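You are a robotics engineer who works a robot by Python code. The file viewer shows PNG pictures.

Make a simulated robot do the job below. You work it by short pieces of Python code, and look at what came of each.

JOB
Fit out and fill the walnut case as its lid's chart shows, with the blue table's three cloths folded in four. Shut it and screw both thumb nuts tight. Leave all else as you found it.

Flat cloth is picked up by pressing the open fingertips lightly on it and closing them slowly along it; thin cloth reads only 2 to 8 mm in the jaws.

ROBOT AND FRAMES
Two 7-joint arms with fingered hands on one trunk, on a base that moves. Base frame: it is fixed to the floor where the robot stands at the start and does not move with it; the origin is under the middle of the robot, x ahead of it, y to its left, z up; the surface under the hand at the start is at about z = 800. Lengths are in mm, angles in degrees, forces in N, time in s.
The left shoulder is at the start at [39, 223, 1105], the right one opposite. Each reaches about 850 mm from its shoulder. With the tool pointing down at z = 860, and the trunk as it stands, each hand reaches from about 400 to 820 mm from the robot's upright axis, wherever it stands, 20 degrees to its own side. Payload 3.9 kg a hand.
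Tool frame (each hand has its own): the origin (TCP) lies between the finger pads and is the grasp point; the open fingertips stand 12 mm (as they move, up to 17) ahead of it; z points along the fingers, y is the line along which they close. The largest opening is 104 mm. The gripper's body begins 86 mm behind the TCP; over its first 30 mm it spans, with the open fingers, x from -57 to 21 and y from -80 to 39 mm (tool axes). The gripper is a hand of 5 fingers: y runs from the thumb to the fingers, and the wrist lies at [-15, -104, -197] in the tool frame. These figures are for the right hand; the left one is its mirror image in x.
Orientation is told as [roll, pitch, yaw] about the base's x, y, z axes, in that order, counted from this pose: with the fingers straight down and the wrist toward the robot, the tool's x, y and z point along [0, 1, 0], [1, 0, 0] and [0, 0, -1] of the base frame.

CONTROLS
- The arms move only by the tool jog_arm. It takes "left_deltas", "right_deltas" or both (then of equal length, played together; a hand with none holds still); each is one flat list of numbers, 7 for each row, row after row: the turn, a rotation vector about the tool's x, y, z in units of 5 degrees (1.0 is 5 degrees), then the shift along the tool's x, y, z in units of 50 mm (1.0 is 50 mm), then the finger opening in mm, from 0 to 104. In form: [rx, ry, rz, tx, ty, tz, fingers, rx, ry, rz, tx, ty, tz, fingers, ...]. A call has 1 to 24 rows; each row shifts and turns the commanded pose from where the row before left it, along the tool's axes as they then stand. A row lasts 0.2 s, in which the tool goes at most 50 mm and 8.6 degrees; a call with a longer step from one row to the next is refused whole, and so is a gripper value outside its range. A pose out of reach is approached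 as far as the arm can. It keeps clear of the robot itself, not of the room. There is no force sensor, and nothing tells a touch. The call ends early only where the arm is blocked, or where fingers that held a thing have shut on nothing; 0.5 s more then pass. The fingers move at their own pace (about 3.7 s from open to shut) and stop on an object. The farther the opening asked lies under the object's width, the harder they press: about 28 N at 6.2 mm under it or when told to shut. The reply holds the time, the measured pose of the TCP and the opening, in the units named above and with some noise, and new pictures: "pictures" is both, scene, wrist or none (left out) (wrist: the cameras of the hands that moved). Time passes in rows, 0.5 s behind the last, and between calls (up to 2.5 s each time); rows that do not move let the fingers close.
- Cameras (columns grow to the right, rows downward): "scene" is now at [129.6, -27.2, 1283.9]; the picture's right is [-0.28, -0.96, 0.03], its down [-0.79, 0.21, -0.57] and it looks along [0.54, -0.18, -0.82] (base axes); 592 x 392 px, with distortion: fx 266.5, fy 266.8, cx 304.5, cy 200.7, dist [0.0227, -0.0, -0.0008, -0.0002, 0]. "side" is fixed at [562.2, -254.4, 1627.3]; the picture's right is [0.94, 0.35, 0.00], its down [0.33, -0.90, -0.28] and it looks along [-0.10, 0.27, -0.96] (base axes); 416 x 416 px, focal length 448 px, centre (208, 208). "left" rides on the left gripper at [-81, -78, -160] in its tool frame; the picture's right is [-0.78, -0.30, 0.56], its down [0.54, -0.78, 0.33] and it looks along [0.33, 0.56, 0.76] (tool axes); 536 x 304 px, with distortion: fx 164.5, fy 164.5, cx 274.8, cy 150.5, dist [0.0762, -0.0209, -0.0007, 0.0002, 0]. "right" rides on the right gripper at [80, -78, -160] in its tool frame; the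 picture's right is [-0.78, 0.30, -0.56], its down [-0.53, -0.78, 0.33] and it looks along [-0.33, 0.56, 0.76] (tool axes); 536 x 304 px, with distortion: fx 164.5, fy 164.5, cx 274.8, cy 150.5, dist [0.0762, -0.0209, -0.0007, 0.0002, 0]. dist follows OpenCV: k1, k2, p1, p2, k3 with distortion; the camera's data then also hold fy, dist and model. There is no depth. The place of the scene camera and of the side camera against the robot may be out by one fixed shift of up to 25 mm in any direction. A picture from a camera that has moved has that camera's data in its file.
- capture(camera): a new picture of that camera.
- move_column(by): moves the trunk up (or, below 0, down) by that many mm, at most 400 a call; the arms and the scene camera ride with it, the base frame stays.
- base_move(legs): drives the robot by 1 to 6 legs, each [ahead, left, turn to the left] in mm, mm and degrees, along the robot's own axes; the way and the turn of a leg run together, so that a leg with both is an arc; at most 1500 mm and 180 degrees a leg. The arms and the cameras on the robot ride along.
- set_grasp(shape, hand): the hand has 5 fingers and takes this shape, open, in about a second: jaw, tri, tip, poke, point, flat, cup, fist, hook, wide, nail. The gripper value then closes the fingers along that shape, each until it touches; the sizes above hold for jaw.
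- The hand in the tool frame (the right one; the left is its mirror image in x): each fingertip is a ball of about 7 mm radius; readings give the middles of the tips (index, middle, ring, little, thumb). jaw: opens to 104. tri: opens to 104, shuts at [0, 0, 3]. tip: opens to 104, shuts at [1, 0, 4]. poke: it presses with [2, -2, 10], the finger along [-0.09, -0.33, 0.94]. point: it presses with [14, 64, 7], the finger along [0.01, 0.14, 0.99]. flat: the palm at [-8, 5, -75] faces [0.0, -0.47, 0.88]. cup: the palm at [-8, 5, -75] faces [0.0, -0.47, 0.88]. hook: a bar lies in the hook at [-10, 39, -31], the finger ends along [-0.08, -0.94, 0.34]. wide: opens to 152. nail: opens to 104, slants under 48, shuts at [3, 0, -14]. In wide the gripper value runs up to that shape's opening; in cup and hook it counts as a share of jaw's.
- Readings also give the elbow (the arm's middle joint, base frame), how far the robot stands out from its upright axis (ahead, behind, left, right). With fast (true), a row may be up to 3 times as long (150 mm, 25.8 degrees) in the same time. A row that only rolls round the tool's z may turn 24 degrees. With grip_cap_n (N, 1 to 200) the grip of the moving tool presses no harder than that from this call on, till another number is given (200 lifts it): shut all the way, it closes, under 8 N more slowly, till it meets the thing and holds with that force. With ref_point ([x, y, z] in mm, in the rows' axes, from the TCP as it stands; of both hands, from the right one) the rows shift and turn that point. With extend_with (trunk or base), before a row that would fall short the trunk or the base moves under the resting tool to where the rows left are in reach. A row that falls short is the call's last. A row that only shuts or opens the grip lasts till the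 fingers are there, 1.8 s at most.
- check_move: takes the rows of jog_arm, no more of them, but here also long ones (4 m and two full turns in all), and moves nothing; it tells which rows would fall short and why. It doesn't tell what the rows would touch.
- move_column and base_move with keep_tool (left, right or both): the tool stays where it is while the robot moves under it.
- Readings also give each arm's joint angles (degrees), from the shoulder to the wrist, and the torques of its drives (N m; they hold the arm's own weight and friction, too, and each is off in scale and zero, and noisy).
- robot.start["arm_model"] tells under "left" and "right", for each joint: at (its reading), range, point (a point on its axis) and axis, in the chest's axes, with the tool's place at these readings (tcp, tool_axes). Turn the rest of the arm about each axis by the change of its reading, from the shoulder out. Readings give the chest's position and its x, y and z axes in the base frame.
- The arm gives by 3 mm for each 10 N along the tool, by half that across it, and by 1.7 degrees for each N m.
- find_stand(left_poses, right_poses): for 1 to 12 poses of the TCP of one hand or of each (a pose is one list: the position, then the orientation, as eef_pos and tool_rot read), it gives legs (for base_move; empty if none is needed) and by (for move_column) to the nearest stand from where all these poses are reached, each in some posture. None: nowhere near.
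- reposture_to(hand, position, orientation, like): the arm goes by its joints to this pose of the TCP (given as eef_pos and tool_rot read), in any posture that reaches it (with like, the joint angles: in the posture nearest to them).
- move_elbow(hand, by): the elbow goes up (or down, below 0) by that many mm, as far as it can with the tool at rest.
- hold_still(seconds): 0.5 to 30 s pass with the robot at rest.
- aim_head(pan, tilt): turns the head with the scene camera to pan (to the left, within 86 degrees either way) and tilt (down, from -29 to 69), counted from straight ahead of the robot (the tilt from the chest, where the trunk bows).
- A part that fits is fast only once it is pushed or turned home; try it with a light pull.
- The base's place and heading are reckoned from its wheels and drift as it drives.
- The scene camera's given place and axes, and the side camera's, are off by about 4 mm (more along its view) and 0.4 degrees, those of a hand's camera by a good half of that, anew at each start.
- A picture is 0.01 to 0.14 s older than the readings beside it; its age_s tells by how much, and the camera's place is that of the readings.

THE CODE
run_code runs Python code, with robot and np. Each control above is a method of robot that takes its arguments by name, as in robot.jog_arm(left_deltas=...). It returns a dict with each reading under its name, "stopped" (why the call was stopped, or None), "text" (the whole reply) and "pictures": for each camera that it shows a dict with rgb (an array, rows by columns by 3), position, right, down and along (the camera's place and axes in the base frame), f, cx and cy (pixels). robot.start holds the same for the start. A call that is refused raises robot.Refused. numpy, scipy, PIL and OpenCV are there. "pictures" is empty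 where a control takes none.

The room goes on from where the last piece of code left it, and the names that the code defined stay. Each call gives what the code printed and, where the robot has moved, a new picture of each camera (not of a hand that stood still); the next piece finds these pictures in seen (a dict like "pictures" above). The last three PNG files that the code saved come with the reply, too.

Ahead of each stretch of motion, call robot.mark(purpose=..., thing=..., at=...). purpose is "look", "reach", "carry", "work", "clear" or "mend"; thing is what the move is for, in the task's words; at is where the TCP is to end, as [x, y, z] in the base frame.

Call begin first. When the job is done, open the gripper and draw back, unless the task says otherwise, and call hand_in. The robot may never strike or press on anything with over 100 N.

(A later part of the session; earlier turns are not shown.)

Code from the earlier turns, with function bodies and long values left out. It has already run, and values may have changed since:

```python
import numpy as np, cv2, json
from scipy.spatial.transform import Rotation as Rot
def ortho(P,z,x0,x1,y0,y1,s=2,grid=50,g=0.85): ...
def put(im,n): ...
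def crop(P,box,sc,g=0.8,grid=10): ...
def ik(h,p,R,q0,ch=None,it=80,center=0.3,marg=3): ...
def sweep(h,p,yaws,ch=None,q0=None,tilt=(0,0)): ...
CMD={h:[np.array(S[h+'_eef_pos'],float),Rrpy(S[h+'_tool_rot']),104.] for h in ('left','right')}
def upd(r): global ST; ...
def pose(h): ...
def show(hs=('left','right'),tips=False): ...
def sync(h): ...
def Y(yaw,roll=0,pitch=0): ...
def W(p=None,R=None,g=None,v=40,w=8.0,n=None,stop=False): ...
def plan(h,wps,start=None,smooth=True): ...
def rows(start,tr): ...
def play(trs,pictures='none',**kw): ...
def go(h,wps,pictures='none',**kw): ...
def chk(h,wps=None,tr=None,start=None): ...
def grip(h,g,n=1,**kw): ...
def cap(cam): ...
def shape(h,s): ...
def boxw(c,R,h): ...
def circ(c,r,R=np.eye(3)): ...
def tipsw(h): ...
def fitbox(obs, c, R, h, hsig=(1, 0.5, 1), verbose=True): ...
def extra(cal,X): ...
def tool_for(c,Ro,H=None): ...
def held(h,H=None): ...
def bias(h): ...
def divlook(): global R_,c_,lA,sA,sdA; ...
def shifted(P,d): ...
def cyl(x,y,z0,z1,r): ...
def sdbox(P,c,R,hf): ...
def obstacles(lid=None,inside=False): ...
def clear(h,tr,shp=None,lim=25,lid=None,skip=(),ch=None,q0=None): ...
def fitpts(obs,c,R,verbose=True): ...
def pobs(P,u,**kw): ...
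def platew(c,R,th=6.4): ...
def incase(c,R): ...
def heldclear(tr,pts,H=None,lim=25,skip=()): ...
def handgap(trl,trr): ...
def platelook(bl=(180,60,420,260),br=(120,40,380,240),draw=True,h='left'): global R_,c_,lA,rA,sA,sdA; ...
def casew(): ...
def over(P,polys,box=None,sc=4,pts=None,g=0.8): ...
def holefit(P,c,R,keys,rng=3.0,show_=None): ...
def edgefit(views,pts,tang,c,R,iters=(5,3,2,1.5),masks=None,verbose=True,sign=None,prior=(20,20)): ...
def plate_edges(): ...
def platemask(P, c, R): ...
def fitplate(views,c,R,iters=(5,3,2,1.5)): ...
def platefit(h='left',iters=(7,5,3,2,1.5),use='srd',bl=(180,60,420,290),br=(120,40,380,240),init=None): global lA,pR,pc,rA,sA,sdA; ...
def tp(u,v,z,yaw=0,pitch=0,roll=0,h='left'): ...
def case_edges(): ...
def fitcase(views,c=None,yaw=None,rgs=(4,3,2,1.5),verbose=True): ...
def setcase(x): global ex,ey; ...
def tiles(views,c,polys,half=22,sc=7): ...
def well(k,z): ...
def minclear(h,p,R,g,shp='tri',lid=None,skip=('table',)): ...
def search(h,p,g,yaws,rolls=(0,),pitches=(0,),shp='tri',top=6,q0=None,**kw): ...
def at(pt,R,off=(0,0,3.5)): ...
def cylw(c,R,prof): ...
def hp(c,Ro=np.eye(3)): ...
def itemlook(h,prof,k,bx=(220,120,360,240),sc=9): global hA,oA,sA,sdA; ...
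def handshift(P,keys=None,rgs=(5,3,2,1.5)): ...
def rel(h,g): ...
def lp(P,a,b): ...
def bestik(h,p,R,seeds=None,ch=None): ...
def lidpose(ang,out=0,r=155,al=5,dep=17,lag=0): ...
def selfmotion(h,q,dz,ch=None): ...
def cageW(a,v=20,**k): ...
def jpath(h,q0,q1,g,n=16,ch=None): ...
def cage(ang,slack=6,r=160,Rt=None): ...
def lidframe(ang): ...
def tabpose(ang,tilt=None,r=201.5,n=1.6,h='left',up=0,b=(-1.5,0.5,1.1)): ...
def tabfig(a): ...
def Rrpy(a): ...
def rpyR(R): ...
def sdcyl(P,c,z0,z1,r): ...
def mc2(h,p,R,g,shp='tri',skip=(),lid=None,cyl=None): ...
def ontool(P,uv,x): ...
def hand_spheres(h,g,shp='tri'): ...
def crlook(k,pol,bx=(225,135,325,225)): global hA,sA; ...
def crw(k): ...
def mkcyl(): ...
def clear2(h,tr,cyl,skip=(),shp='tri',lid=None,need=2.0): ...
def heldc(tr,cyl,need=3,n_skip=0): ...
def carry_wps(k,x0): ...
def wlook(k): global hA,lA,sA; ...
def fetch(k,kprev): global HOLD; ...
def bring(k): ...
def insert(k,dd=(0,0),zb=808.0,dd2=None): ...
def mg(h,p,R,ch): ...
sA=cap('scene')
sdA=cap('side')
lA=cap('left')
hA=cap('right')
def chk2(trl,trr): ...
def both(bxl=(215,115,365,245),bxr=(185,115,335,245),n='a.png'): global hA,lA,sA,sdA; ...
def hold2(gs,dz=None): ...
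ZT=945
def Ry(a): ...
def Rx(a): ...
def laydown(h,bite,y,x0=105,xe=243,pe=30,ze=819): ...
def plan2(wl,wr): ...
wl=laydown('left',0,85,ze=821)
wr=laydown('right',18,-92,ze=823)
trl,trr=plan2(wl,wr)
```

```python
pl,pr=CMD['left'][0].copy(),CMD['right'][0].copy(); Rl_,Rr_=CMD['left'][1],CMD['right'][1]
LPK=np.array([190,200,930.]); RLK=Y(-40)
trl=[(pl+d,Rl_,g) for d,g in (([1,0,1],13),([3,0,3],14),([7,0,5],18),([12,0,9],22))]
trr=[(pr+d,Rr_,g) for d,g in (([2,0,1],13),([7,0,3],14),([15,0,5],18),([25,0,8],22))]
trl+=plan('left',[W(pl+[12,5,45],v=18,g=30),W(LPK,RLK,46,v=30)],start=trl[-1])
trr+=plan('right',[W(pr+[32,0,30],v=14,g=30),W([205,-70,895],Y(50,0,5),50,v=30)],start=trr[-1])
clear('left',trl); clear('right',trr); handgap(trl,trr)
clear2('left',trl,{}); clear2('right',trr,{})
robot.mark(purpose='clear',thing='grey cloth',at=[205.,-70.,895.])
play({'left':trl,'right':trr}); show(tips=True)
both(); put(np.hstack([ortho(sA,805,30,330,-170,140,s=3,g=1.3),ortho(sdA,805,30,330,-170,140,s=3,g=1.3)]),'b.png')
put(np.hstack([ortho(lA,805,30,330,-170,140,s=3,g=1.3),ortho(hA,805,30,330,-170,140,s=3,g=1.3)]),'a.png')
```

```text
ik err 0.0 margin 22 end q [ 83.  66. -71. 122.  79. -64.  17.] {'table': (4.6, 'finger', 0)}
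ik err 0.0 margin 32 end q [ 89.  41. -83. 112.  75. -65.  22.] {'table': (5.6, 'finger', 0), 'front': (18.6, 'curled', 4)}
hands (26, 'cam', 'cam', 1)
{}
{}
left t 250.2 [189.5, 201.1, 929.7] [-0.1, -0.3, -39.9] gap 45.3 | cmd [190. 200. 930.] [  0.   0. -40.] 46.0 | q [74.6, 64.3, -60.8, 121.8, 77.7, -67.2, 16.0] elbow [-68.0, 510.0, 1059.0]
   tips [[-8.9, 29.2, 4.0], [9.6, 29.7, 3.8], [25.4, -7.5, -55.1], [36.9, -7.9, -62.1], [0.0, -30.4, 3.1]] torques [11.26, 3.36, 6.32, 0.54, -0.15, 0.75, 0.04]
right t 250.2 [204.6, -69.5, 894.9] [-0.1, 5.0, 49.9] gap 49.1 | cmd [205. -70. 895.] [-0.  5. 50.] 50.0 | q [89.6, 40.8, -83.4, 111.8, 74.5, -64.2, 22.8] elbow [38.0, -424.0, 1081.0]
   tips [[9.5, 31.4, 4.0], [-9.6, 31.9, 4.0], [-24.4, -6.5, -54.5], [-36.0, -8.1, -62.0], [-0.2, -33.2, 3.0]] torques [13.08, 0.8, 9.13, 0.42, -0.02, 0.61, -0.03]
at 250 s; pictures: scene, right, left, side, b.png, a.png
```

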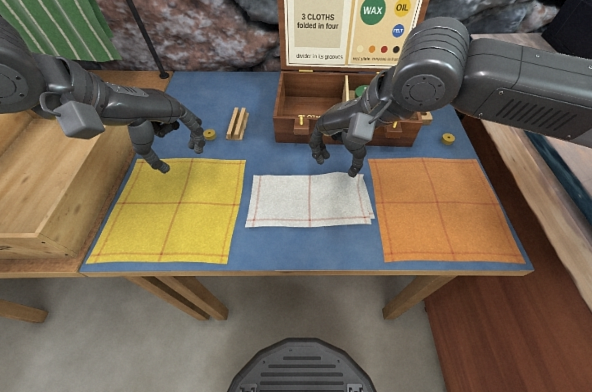

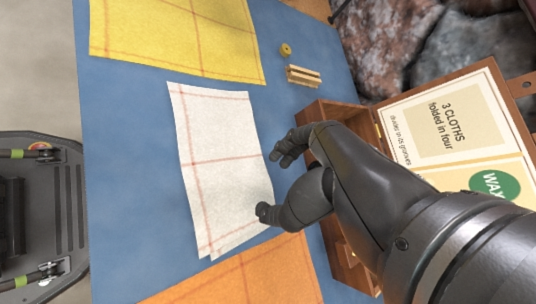

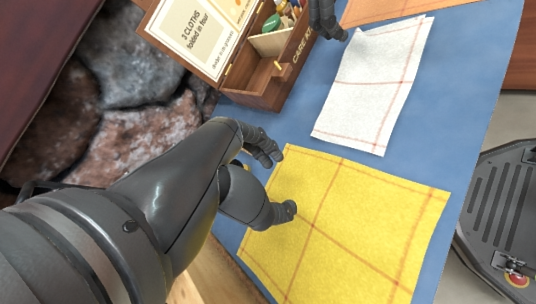

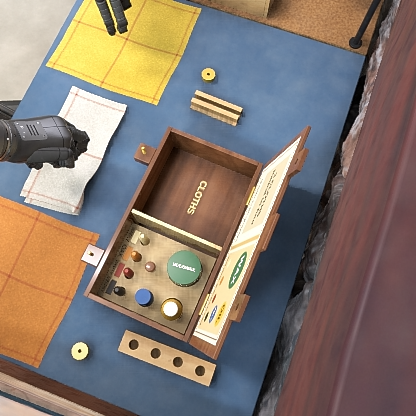

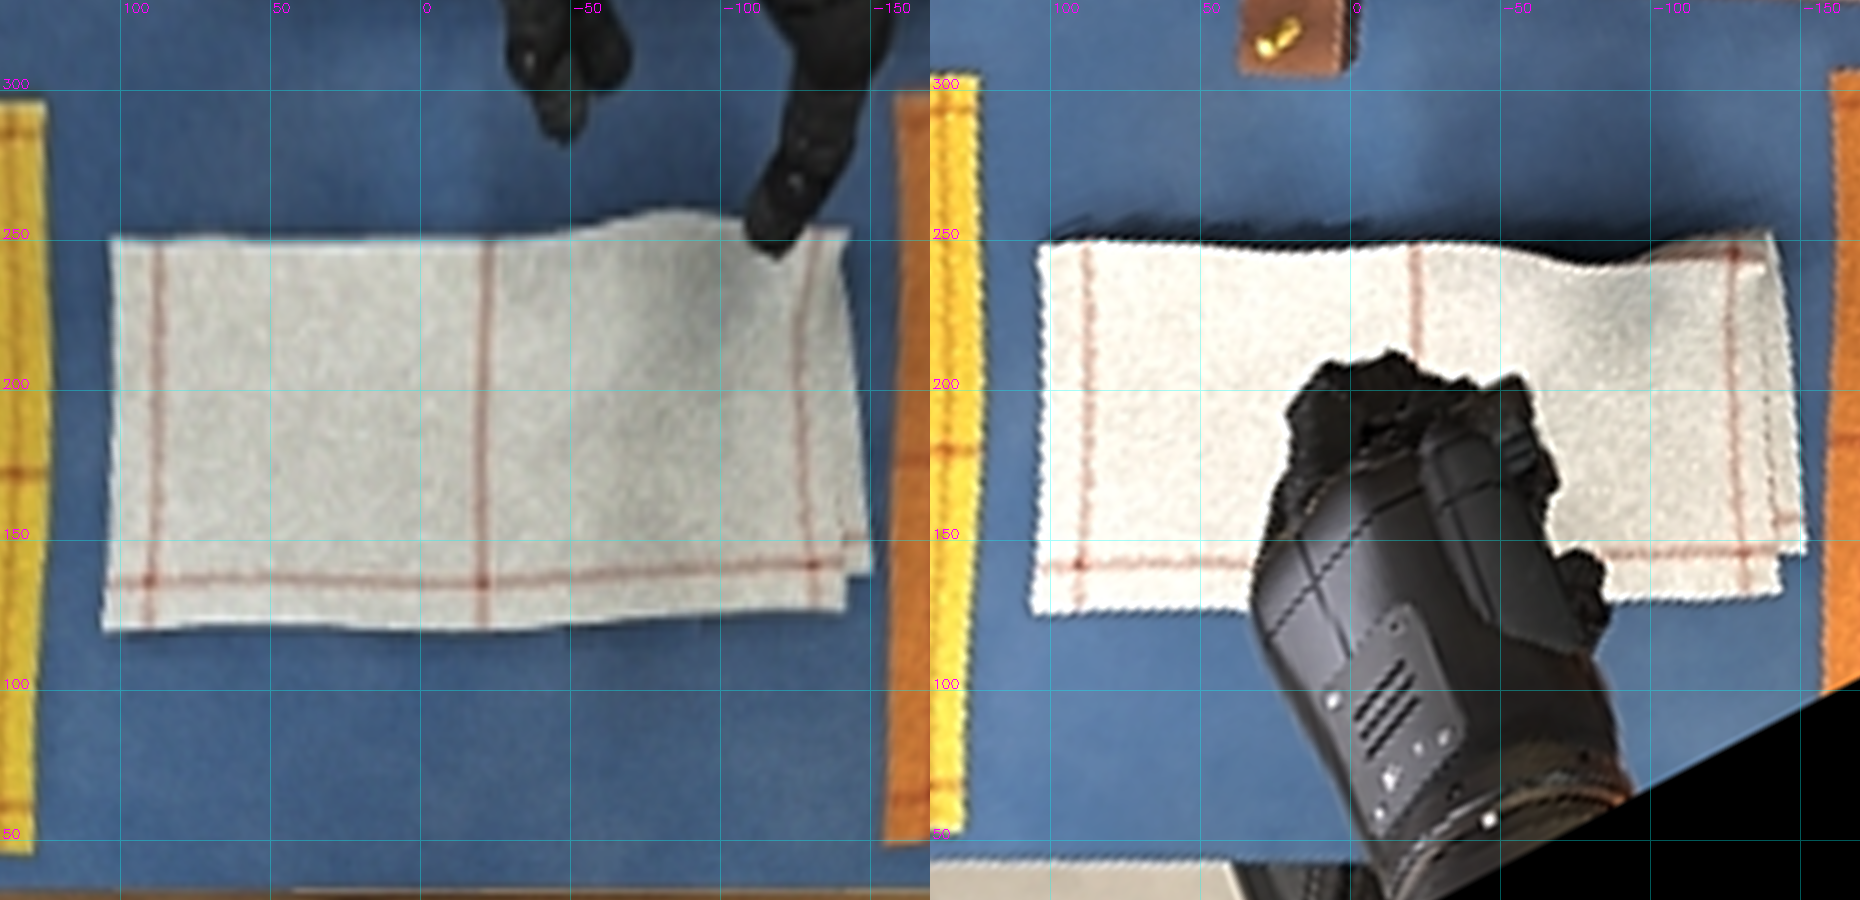

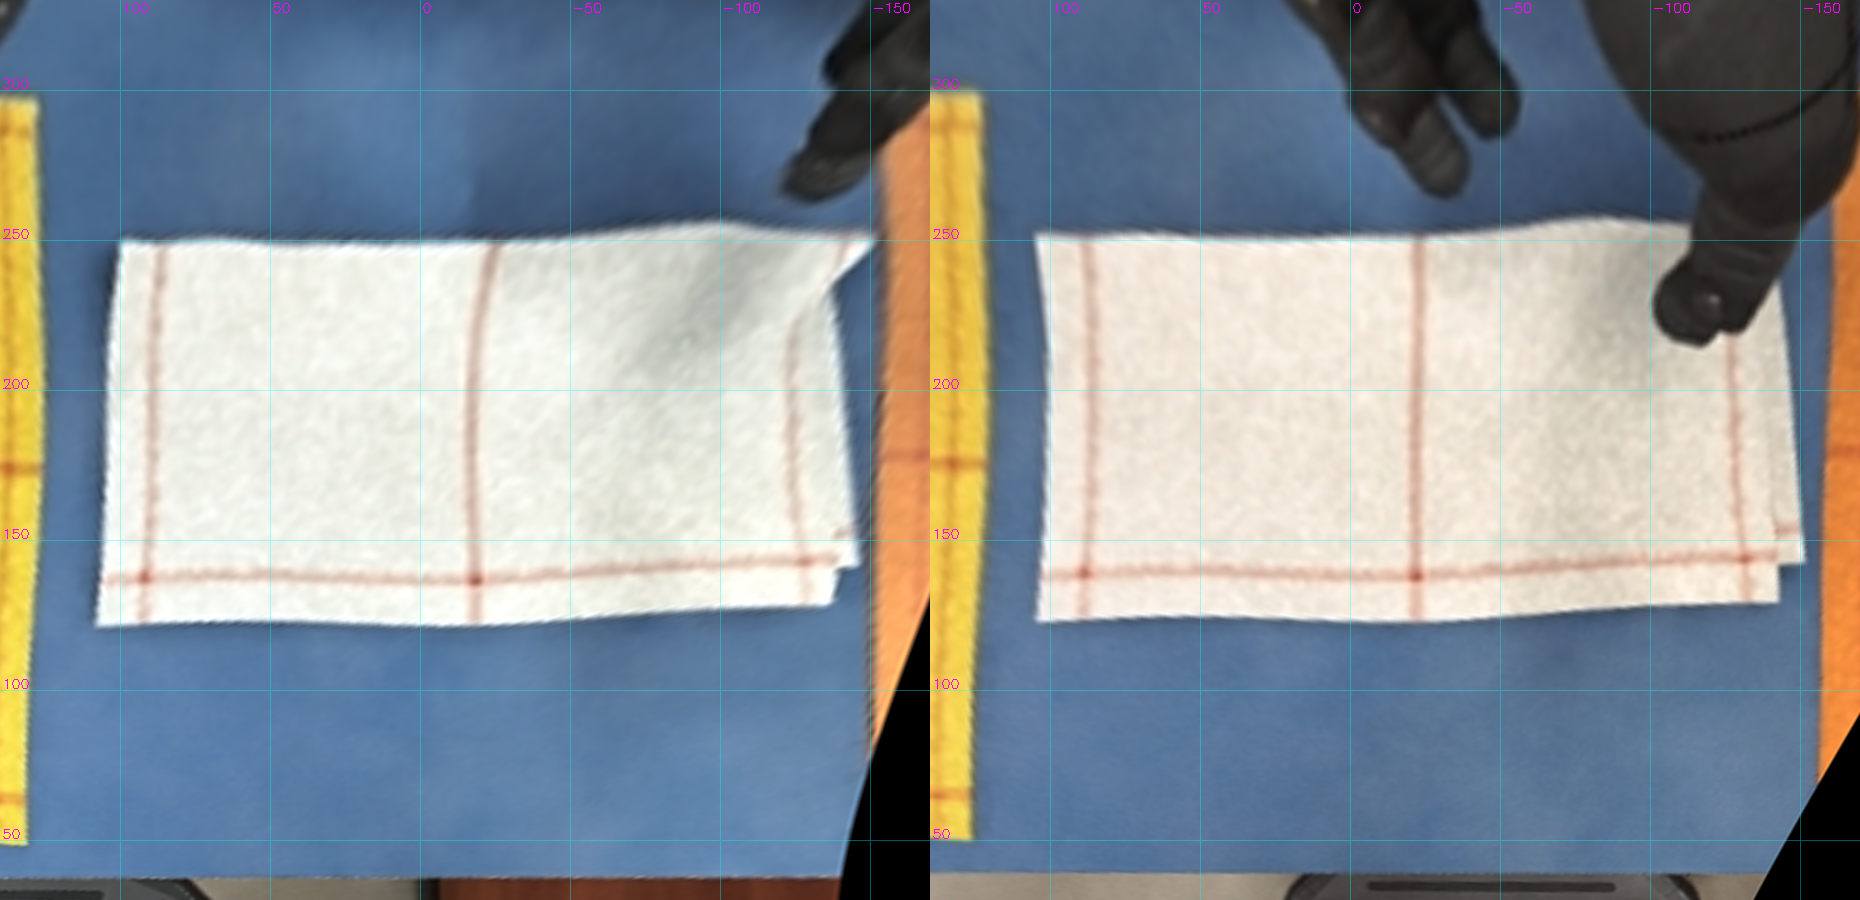

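```python
R2=Y(90,0,-1.5); P2=np.array([188,-21.5,812.5])
robot.mark(purpose='reach',thing='grey cloth (second fold)',at=[float(x) for x in P2])
tr=plan('right',[W(P2+[0,0,35],R2,78,v=25),W(P2+[0,0,7],v=14),W(P2,v=4)]); clear('right',tr); handgap([CMD['left']],tr)
play({'right':tr}); show('right',True); print(bias('right')[0],tipsw('right')[[0,1,4]])
robot.mark(purpose='work',thing='grey cloth (pinch a ridge across its middle)',at=[float(x) for x in P2])
play({'right':hold2([73.5,69,64.5,60,55.5,51,46.5,42])['right']}); show('right',True); print(bias('right')[0])
both(); put(np.hstack([crop(sA,(235,150,385,250),6,1.2),crop(lA,(300,0,460,160),4,1.2)[:600]]),'b.png'); put(crop(hA,(150,60,400,304),4,1.1),'a.png')
```

```text
ik err 0.0 margin 33 end q [ 78.  34. -83.  98.  95. -55. -34.] {'table': (1.3, 'thumb', 10)}
hands (133, 'finger', 'finger', 5)
right t 252.6 [187.2, -21.1, 813.4] [-0.1, -1.5, 89.9] gap 75.9 | cmd [188.  -21.5 812.5] [ 0.  -1.5 90. ] 78.0 | q [77.7, 34.4, -83.1, 98.7, 94.5, -54.9, -33.0] elbow [48.0, -393.0, 1020.0]
   tips [[9.3, 45.9, 3.6], [-8.3, 46.3, 3.5], [-24.4, -6.5, -54.5], [-36.0, -8.1, -62.0], [0.5, -47.4, 2.4]] torques [13.36, 1.65, 8.1, 2.3, 0.43, 0.46, 0.04]
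[-0.8  0.4  0.9] [[178.   24.9 811. ]
 [195.6  25.3 811.1]
 [186.6 -68.4 809.8]]
right t 255.8 [186.9, -21.3, 813.3] [-0.1, -1.4, 89.9] gap 42.8 | cmd [188.  -21.5 812.5] [ 0.  -1.5 90. ] 42 | q [77.8, 34.4, -83.2, 98.8, 94.5, -54.9, -32.8] elbow [48.0, -393.0, 1021.0]
   tips [[8.8, 28.2, 4.3], [-9.4, 27.7, 3.7], [-25.2, -7.0, -56.3], [-36.0, -8.1, -62.0], [0.1, -28.0, 2.3]] torques [12.68, 0.94, 8.35, 1.99, 0.39, 0.65, -0.04]
[-1.1  0.2  0.8]
at 256 s; pictures: scene, right, side, b.png, a.png
```

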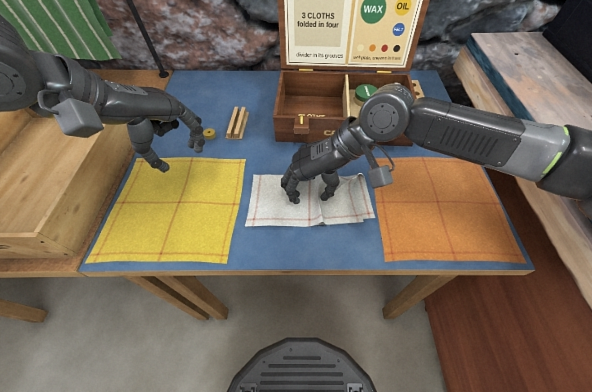

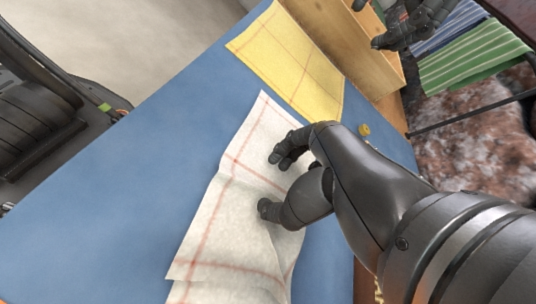

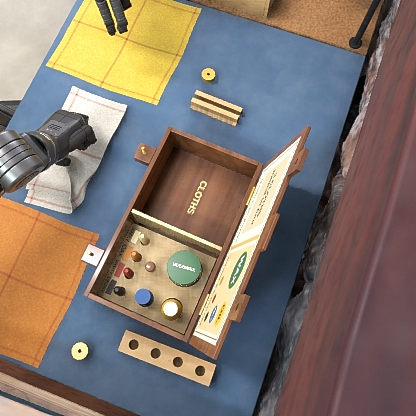

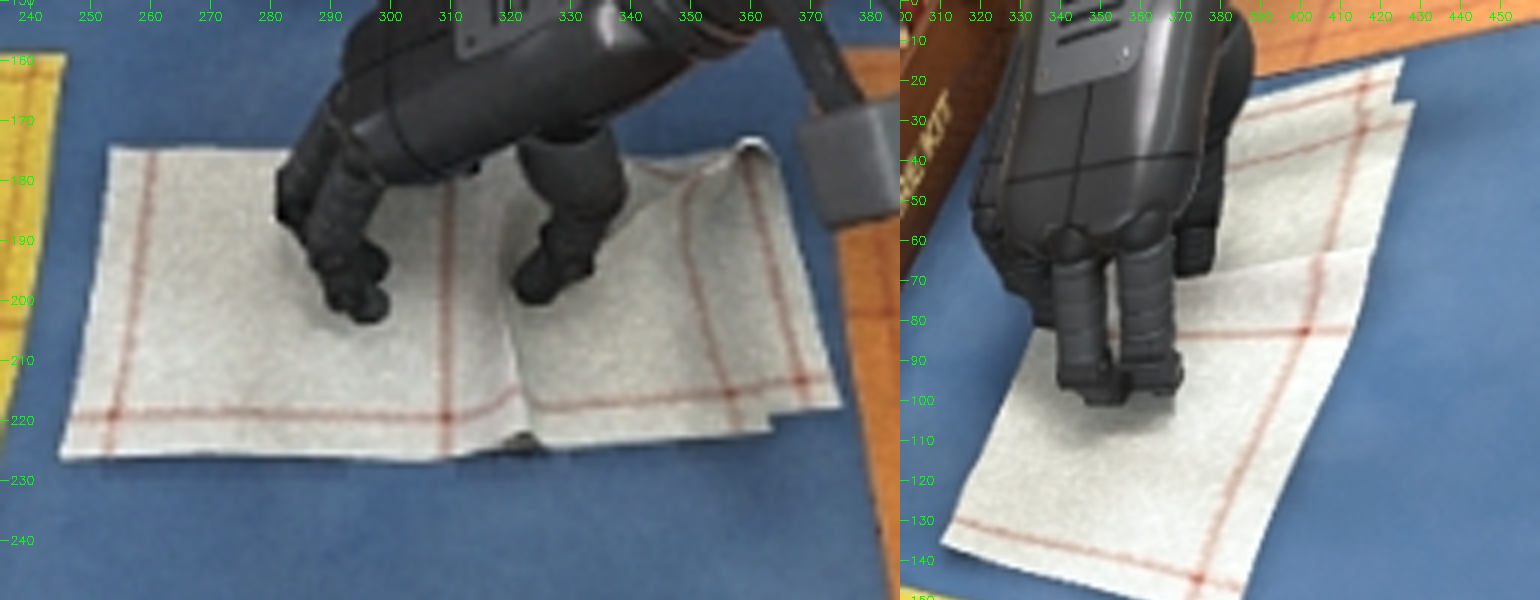

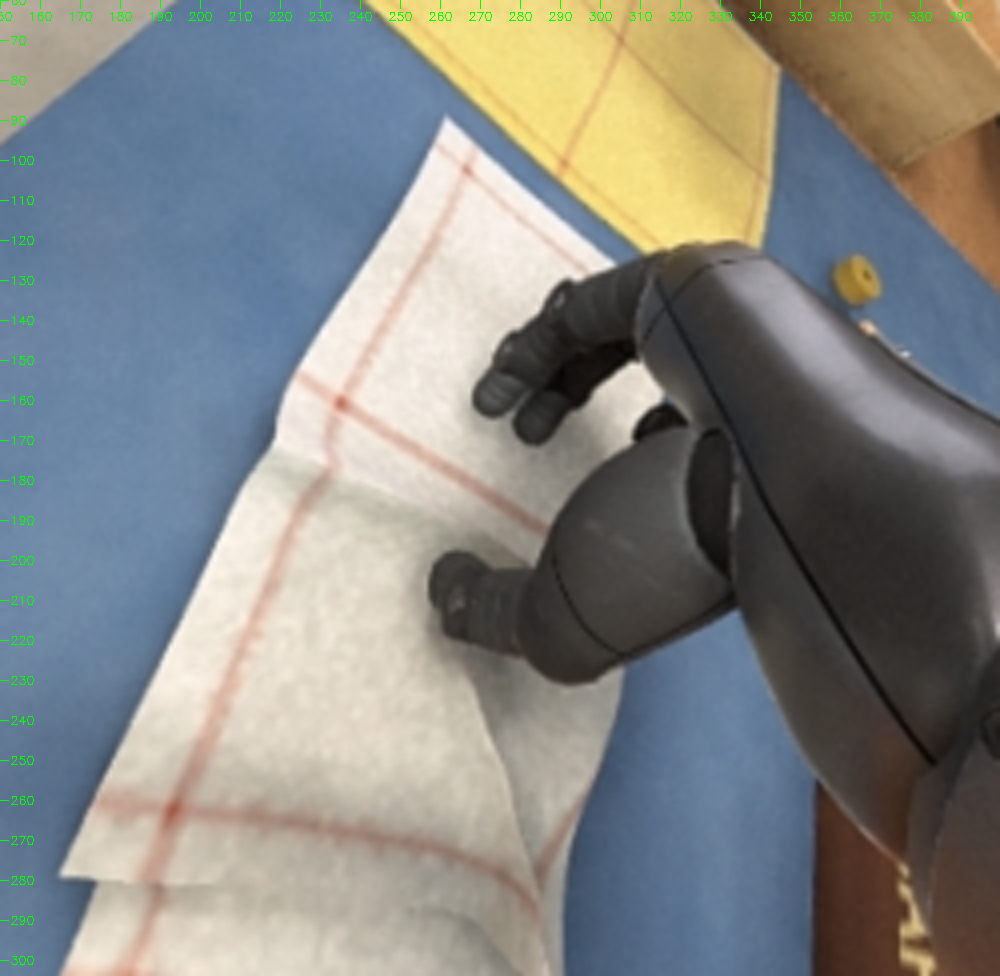

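```python
robot.mark(purpose='mend',thing='grey cloth (only its top layer moved)',at=[float(x) for x in P2])
play({'right':hold2([46.5,51,55.5,60,64.5,69,73.5,78])['right']}); show('right',True); print(bias('right')[0])
def strip(n='b.png',x0=60,x1=300,y0=-170,y1=140,z=804):
    both(); put(np.hstack([ortho(sA,z,x0,x1,y0,y1,s=3,g=1.3),ortho(hA,z,x0,x1,y0,y1,s=3,g=1.2)]),n)
strip(); put(crop(hA,(120,60,400,304),4,1.1),'a.png')
```

```text
right t 258.7 [186.9, -21.5, 813.1] [-0.1, -1.5, 89.8] gap 78.9 | cmd [188.  -21.5 812.5] [ 0.  -1.5 90. ] 78 | q [77.7, 34.4, -83.2, 98.8, 94.5, -54.9, -32.9] elbow [48.0, -394.0, 1020.0]
   tips [[9.4, 45.9, 3.1], [-8.9, 45.9, 3.3], [-25.2, -7.0, -56.3], [-36.0, -8.1, -62.0], [-0.6, -51.9, 2.4]] torques [13.16, 1.48, 8.94, 2.12, 0.54, 0.68, -0.04]
[-1.1  0.   0.6]
at 259 s; pictures: scene, right, side, b.png, a.png
```

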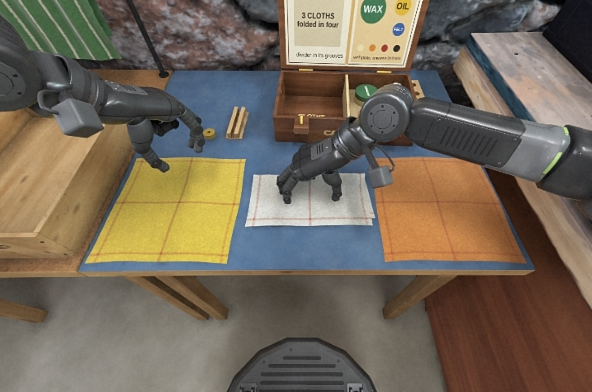

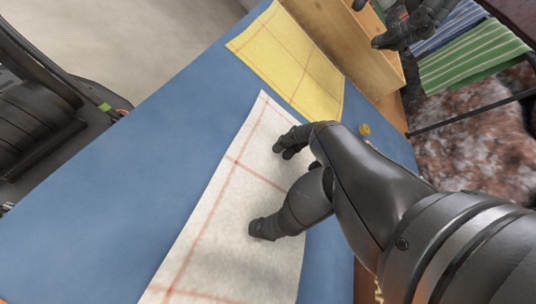

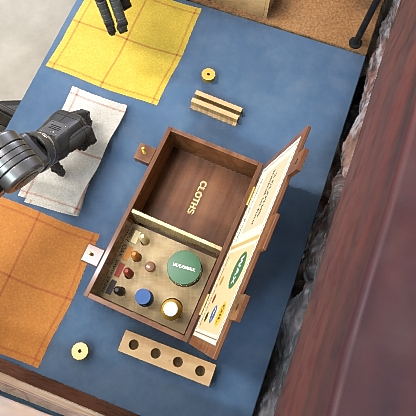

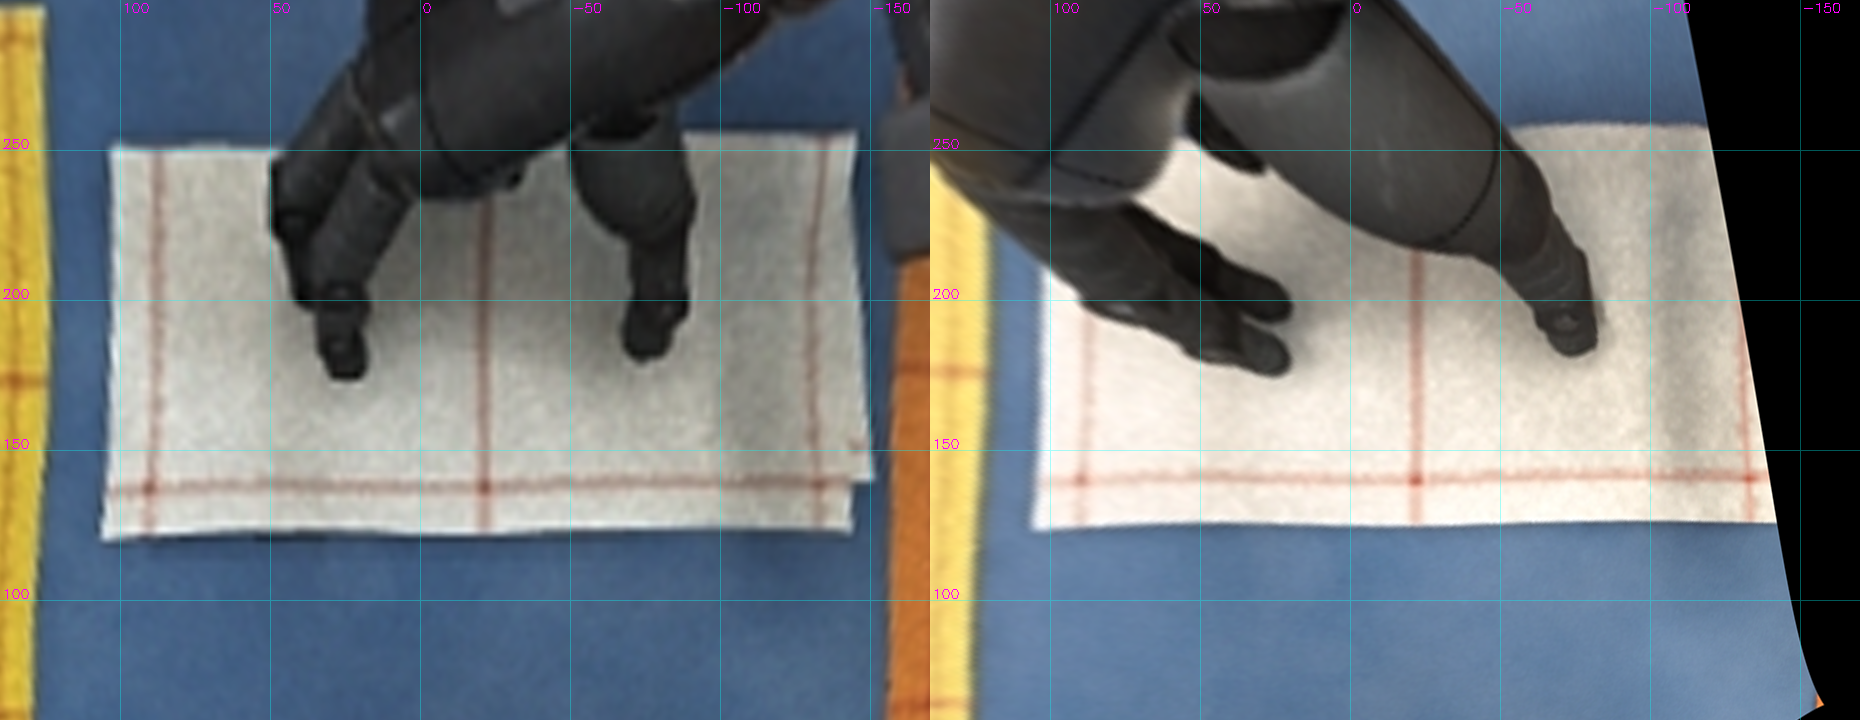

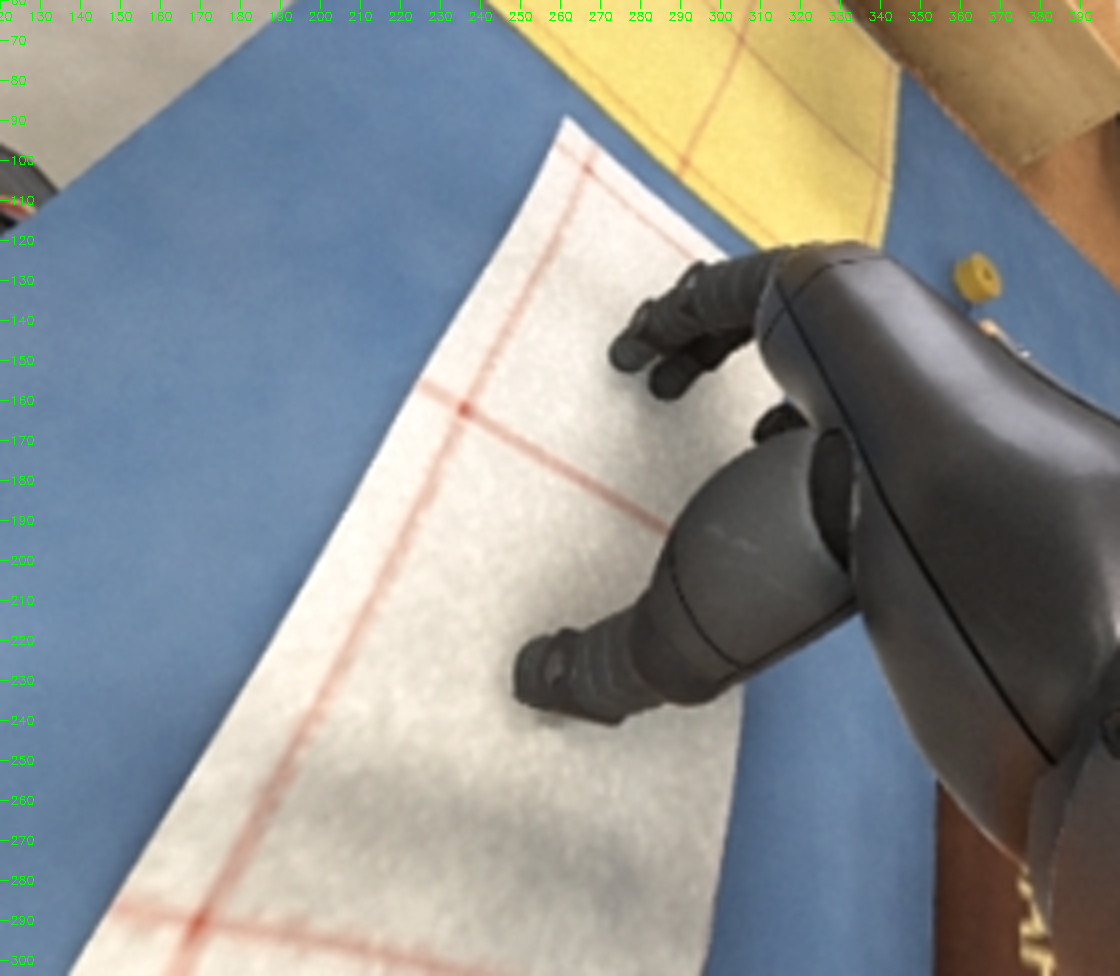

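```python
R2=Y(90,0,-0.6); P2=np.array([189,-19.5,809.0])
robot.mark(purpose='work',thing='grey cloth (pinch a ridge across its middle)',at=[float(x) for x in P2])
go('right',[W(P2,R2,78,v=2.5)]); show('right',True); print(bias('right')[0],tipsw('right')[[0,1,4]])
play({'right':hold2([73.5,69,64.5,60,55.5,51,46.5])['right']}); show('right',True); print(bias('right')[0],tipsw('right')[[0,1,4]])
strip(); put(np.hstack([crop(hA,(120,60,400,304),4,1.1)[:900],crop(sA,(235,150,385,250),9,1.2)[:,:900]]),'a.png')
```

```text
right t 260.3 [188.0, -19.4, 812.3] [-0.1, -0.7, 90.0] gap 78.1 | cmd [189.  -19.5 809. ] [ 0.  -0.6 90. ] 78.0 | q [78.1, 33.5, -83.4, 98.0, 94.1, -55.5, -32.6] elbow [51.0, -389.0, 1021.0]
   tips [[9.4, 45.9, 3.1], [-10.0, 46.2, 4.8], [-24.1, -7.0, -54.4], [-36.0, -8.1, -62.0], [1.1, -49.1, 2.8]] torques [12.06, -0.48, 6.35, 1.2, 0.27, 0.64, -0.15]
[-1.   0.1  3.3] [[178.6  26.5 809.7]
 [198.   26.9 808.1]
 [186.9 -68.5 808.9]]
right t 263.1 [188.7, -18.5, 812.4] [-0.1, -0.7, 90.2] gap 36.0 | cmd [189.  -19.5 809. ] [ 0.  -0.6 90. ] 46.5 | q [78.1, 33.4, -83.4, 97.8, 94.2, -55.6, -32.8] elbow [51.0, -388.0, 1021.0]
   tips [[9.6, 25.4, 3.2], [-9.1, 23.2, 3.0], [-25.3, -6.8, -62.5], [-36.1, -8.5, -68.4], [0.1, -20.8, 1.2]] torques [11.35, 0.52, 5.81, 1.47, 0.15, 0.21, -0.06]
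[-0.3  1.   3.4] [[179.    6.9 809.5]
 [197.7   4.8 809.7]
 [188.7 -39.3 810.9]]
at 263 s; pictures: scene, right, side, b.png
```

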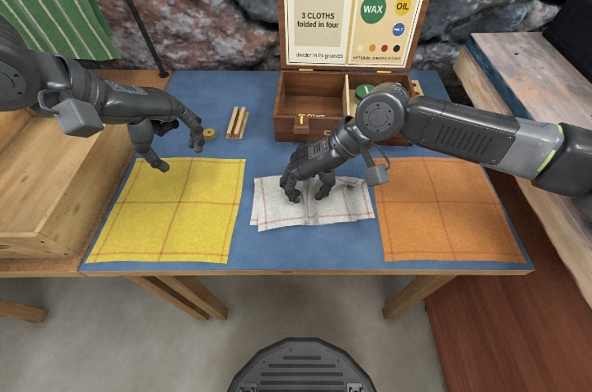

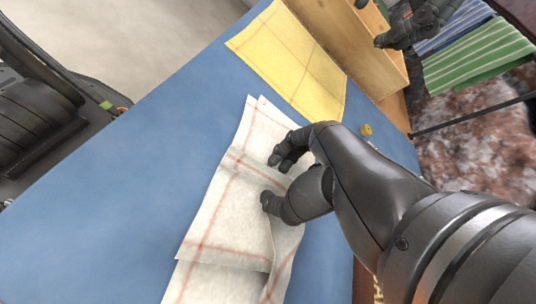

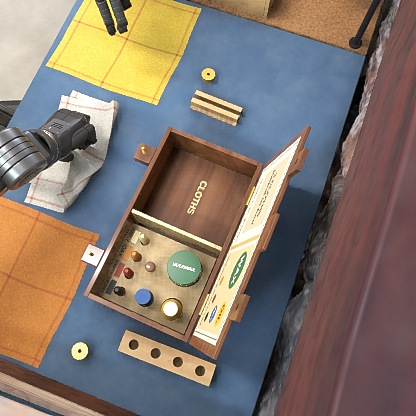

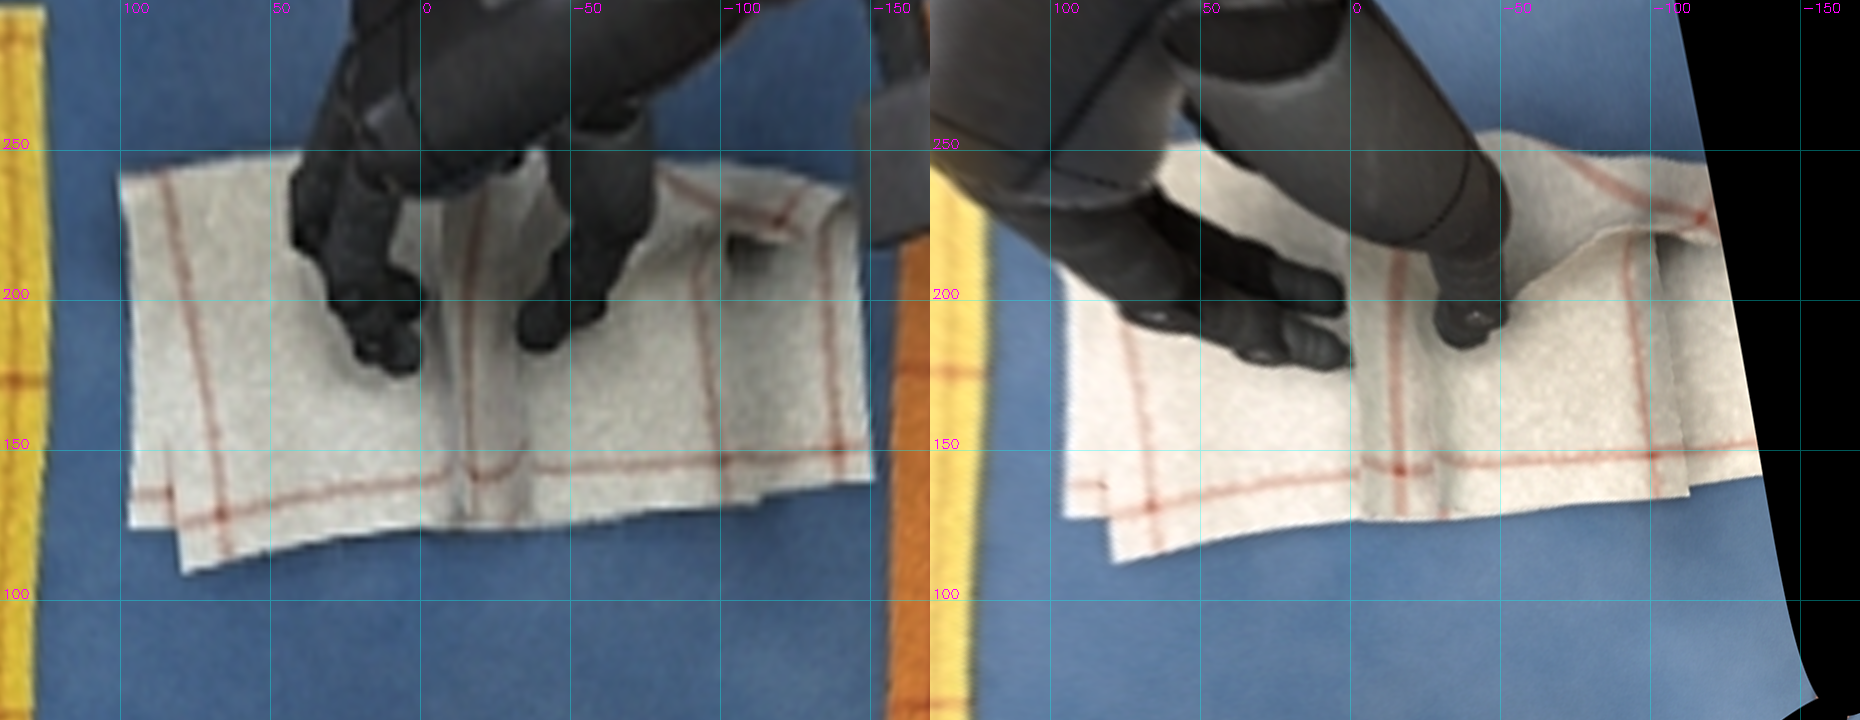

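```python
robot.mark(purpose='mend',thing='grey cloth (only its top layer moved)',at=[float(x) for x in P2])
pz=CMD['right'][0].copy()
play({'right':hold2([51,55.5,60,64.5,69,73.5,78,80],dz=[0.5,1,1.5,1.5,1.5,1.5,1.5,1.5])['right']}); show('right',True); print(bias('right')[0],tipsw('right')[[0,1,4]])
strip()
```

```text
right t 265.9 [188.7, -19.3, 813.0] [-0.1, -0.6, 90.2] gap 77.5 | cmd [189.  -19.5 810.5] [ 0.  -0.6 90. ] 80 | q [78.1, 33.4, -83.3, 97.9, 94.2, -55.7, -32.8] elbow [51.0, -389.0, 1021.0]
   tips [[9.4, 41.0, 4.6], [-9.4, 47.0, 4.2], [-25.1, -7.1, -58.5], [-34.8, -8.5, -63.7], [-0.1, -44.2, 3.5]] torques [11.97, -0.32, 6.48, 1.9, 0.35, 0.71, -0.01]
[-0.3  0.2  2.5] [[179.2  21.7 808.8]
 [197.9  27.8 809.3]
 [189.  -63.5 809. ]]
at 266 s; pictures: scene, right, side, a.png, b.png
```

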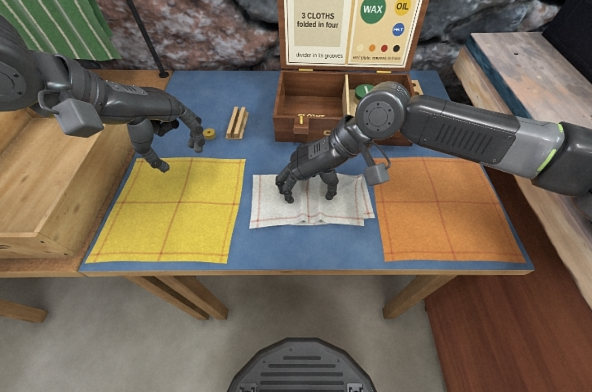

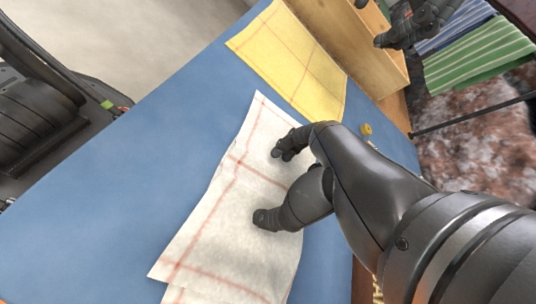

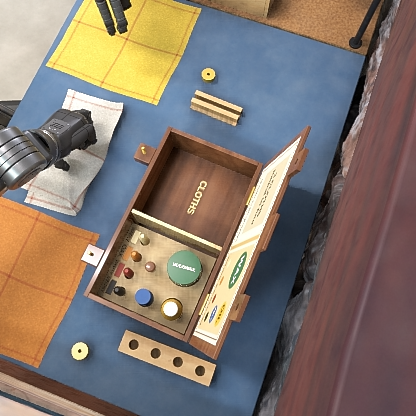

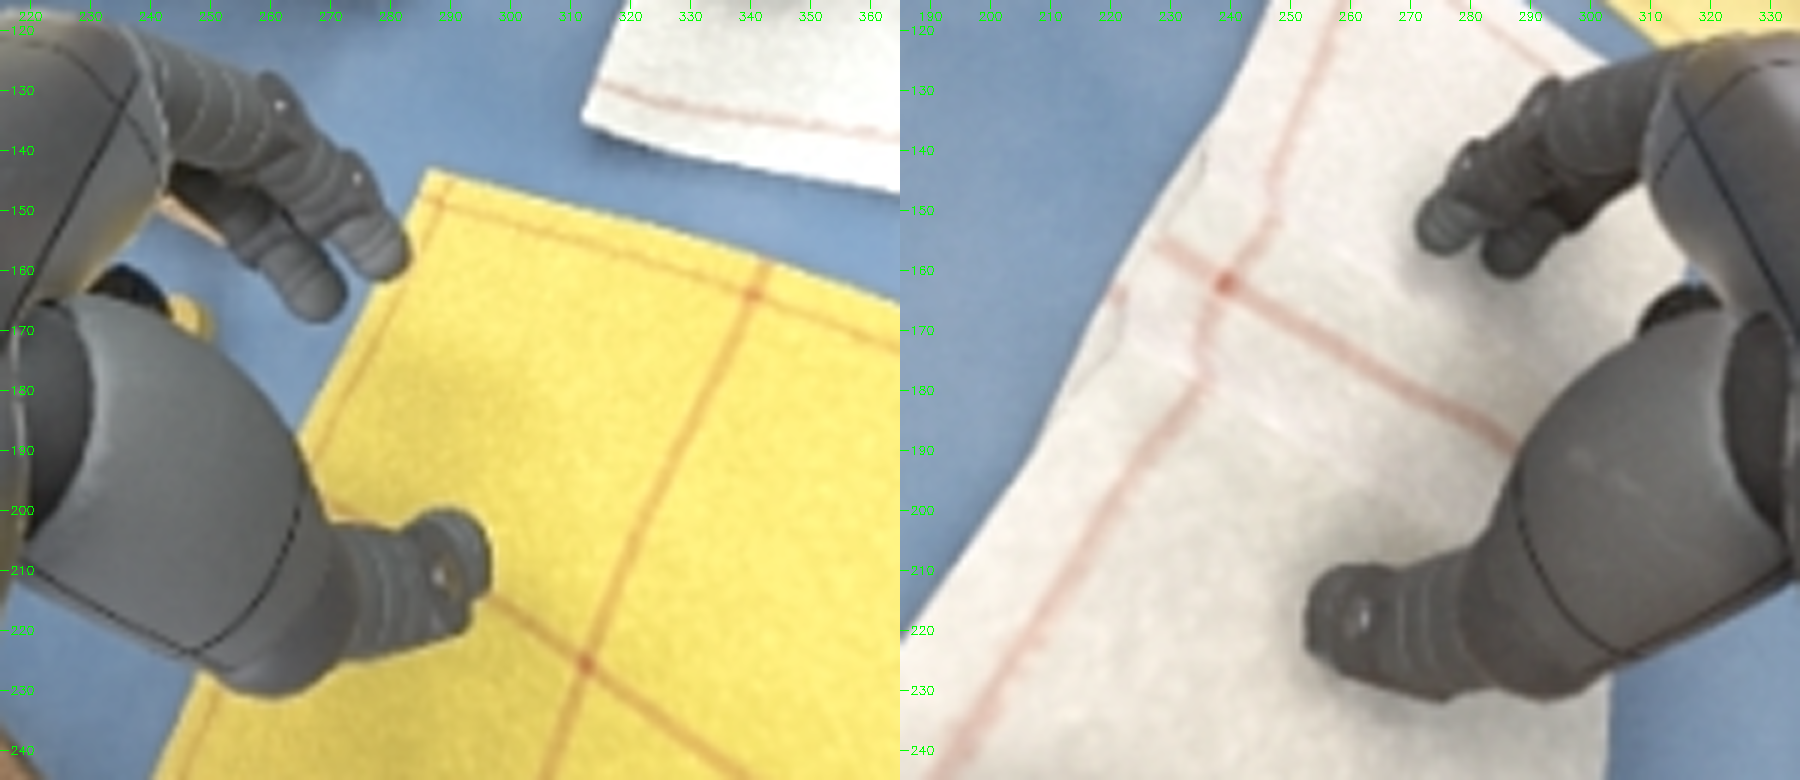

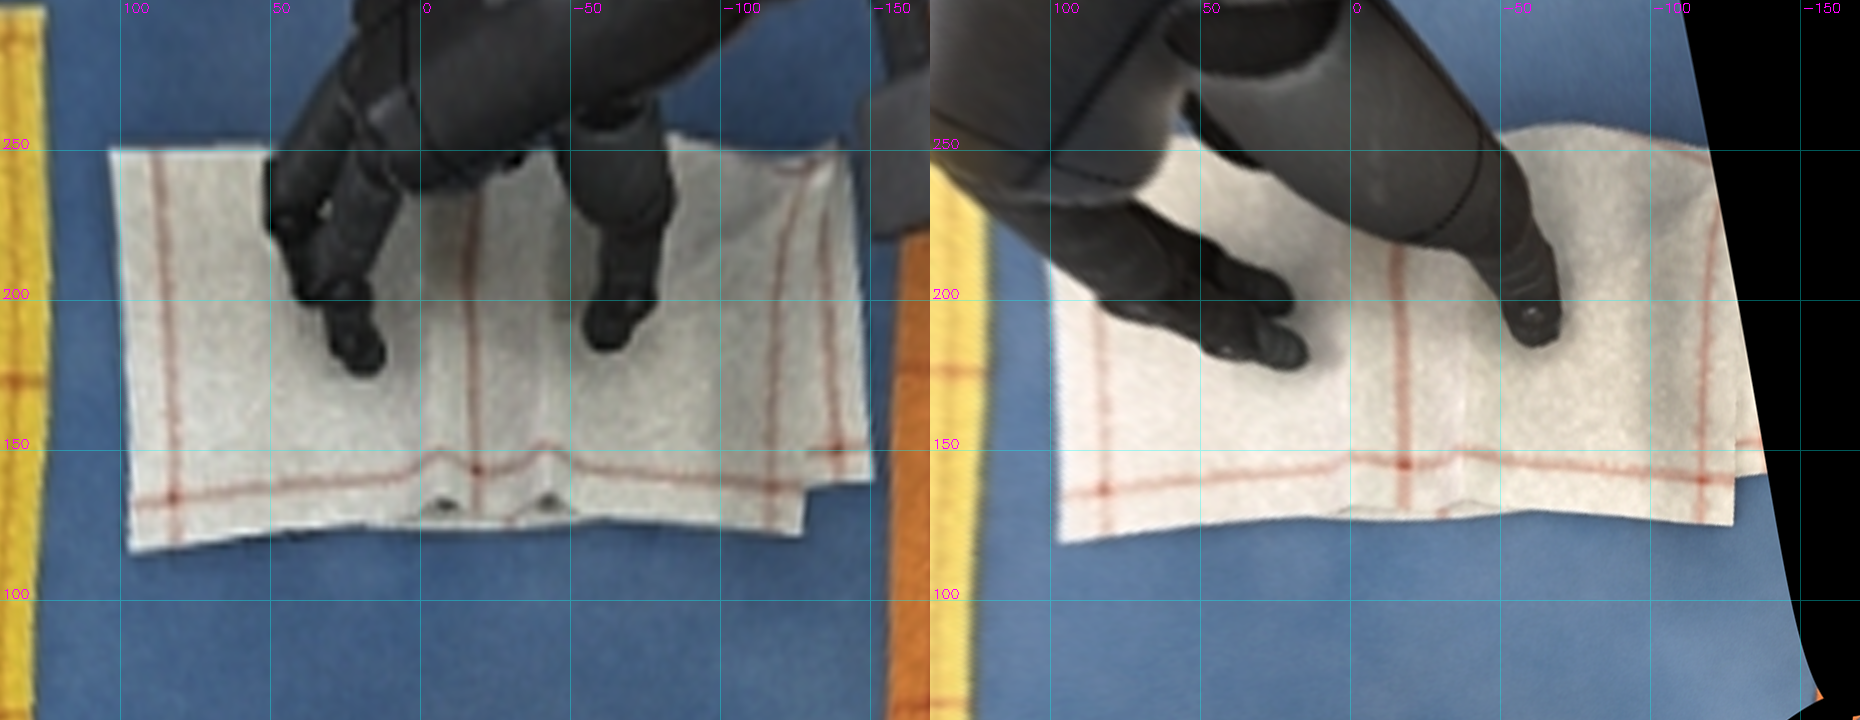

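```python
play({'right':hold2([84,88,92,96],dz=[0.7,1.0,1.0,1.0])['right']}); show('right',True); print(bias('right')[0],tipsw('right')[[0,1,4]])
strip()
```

```text
right t 268.4 [188.5, -19.3, 812.9] [-0.1, -0.7, 90.2] gap 93.6 | cmd [189.  -19.5 811.5] [ 0.  -0.6 90. ] 96 | q [78.1, 33.5, -83.3, 98.0, 94.3, -55.7, -32.8] elbow [51.0, -389.0, 1021.0]
   tips [[8.5, 50.5, 5.0], [-8.5, 54.6, 3.8], [-24.8, -6.8, -56.9], [-34.8, -8.5, -63.7], [-0.2, -52.5, 2.7]] torques [12.69, -0.07, 7.47, 1.88, 0.39, 0.58, 0.01]
[-0.5  0.2  1.4] [[179.8  31.2 808.5]
 [196.8  35.4 809.8]
 [188.9 -71.8 809.6]]
at 269 s; pictures: scene, right, side, a.png, b.png
```

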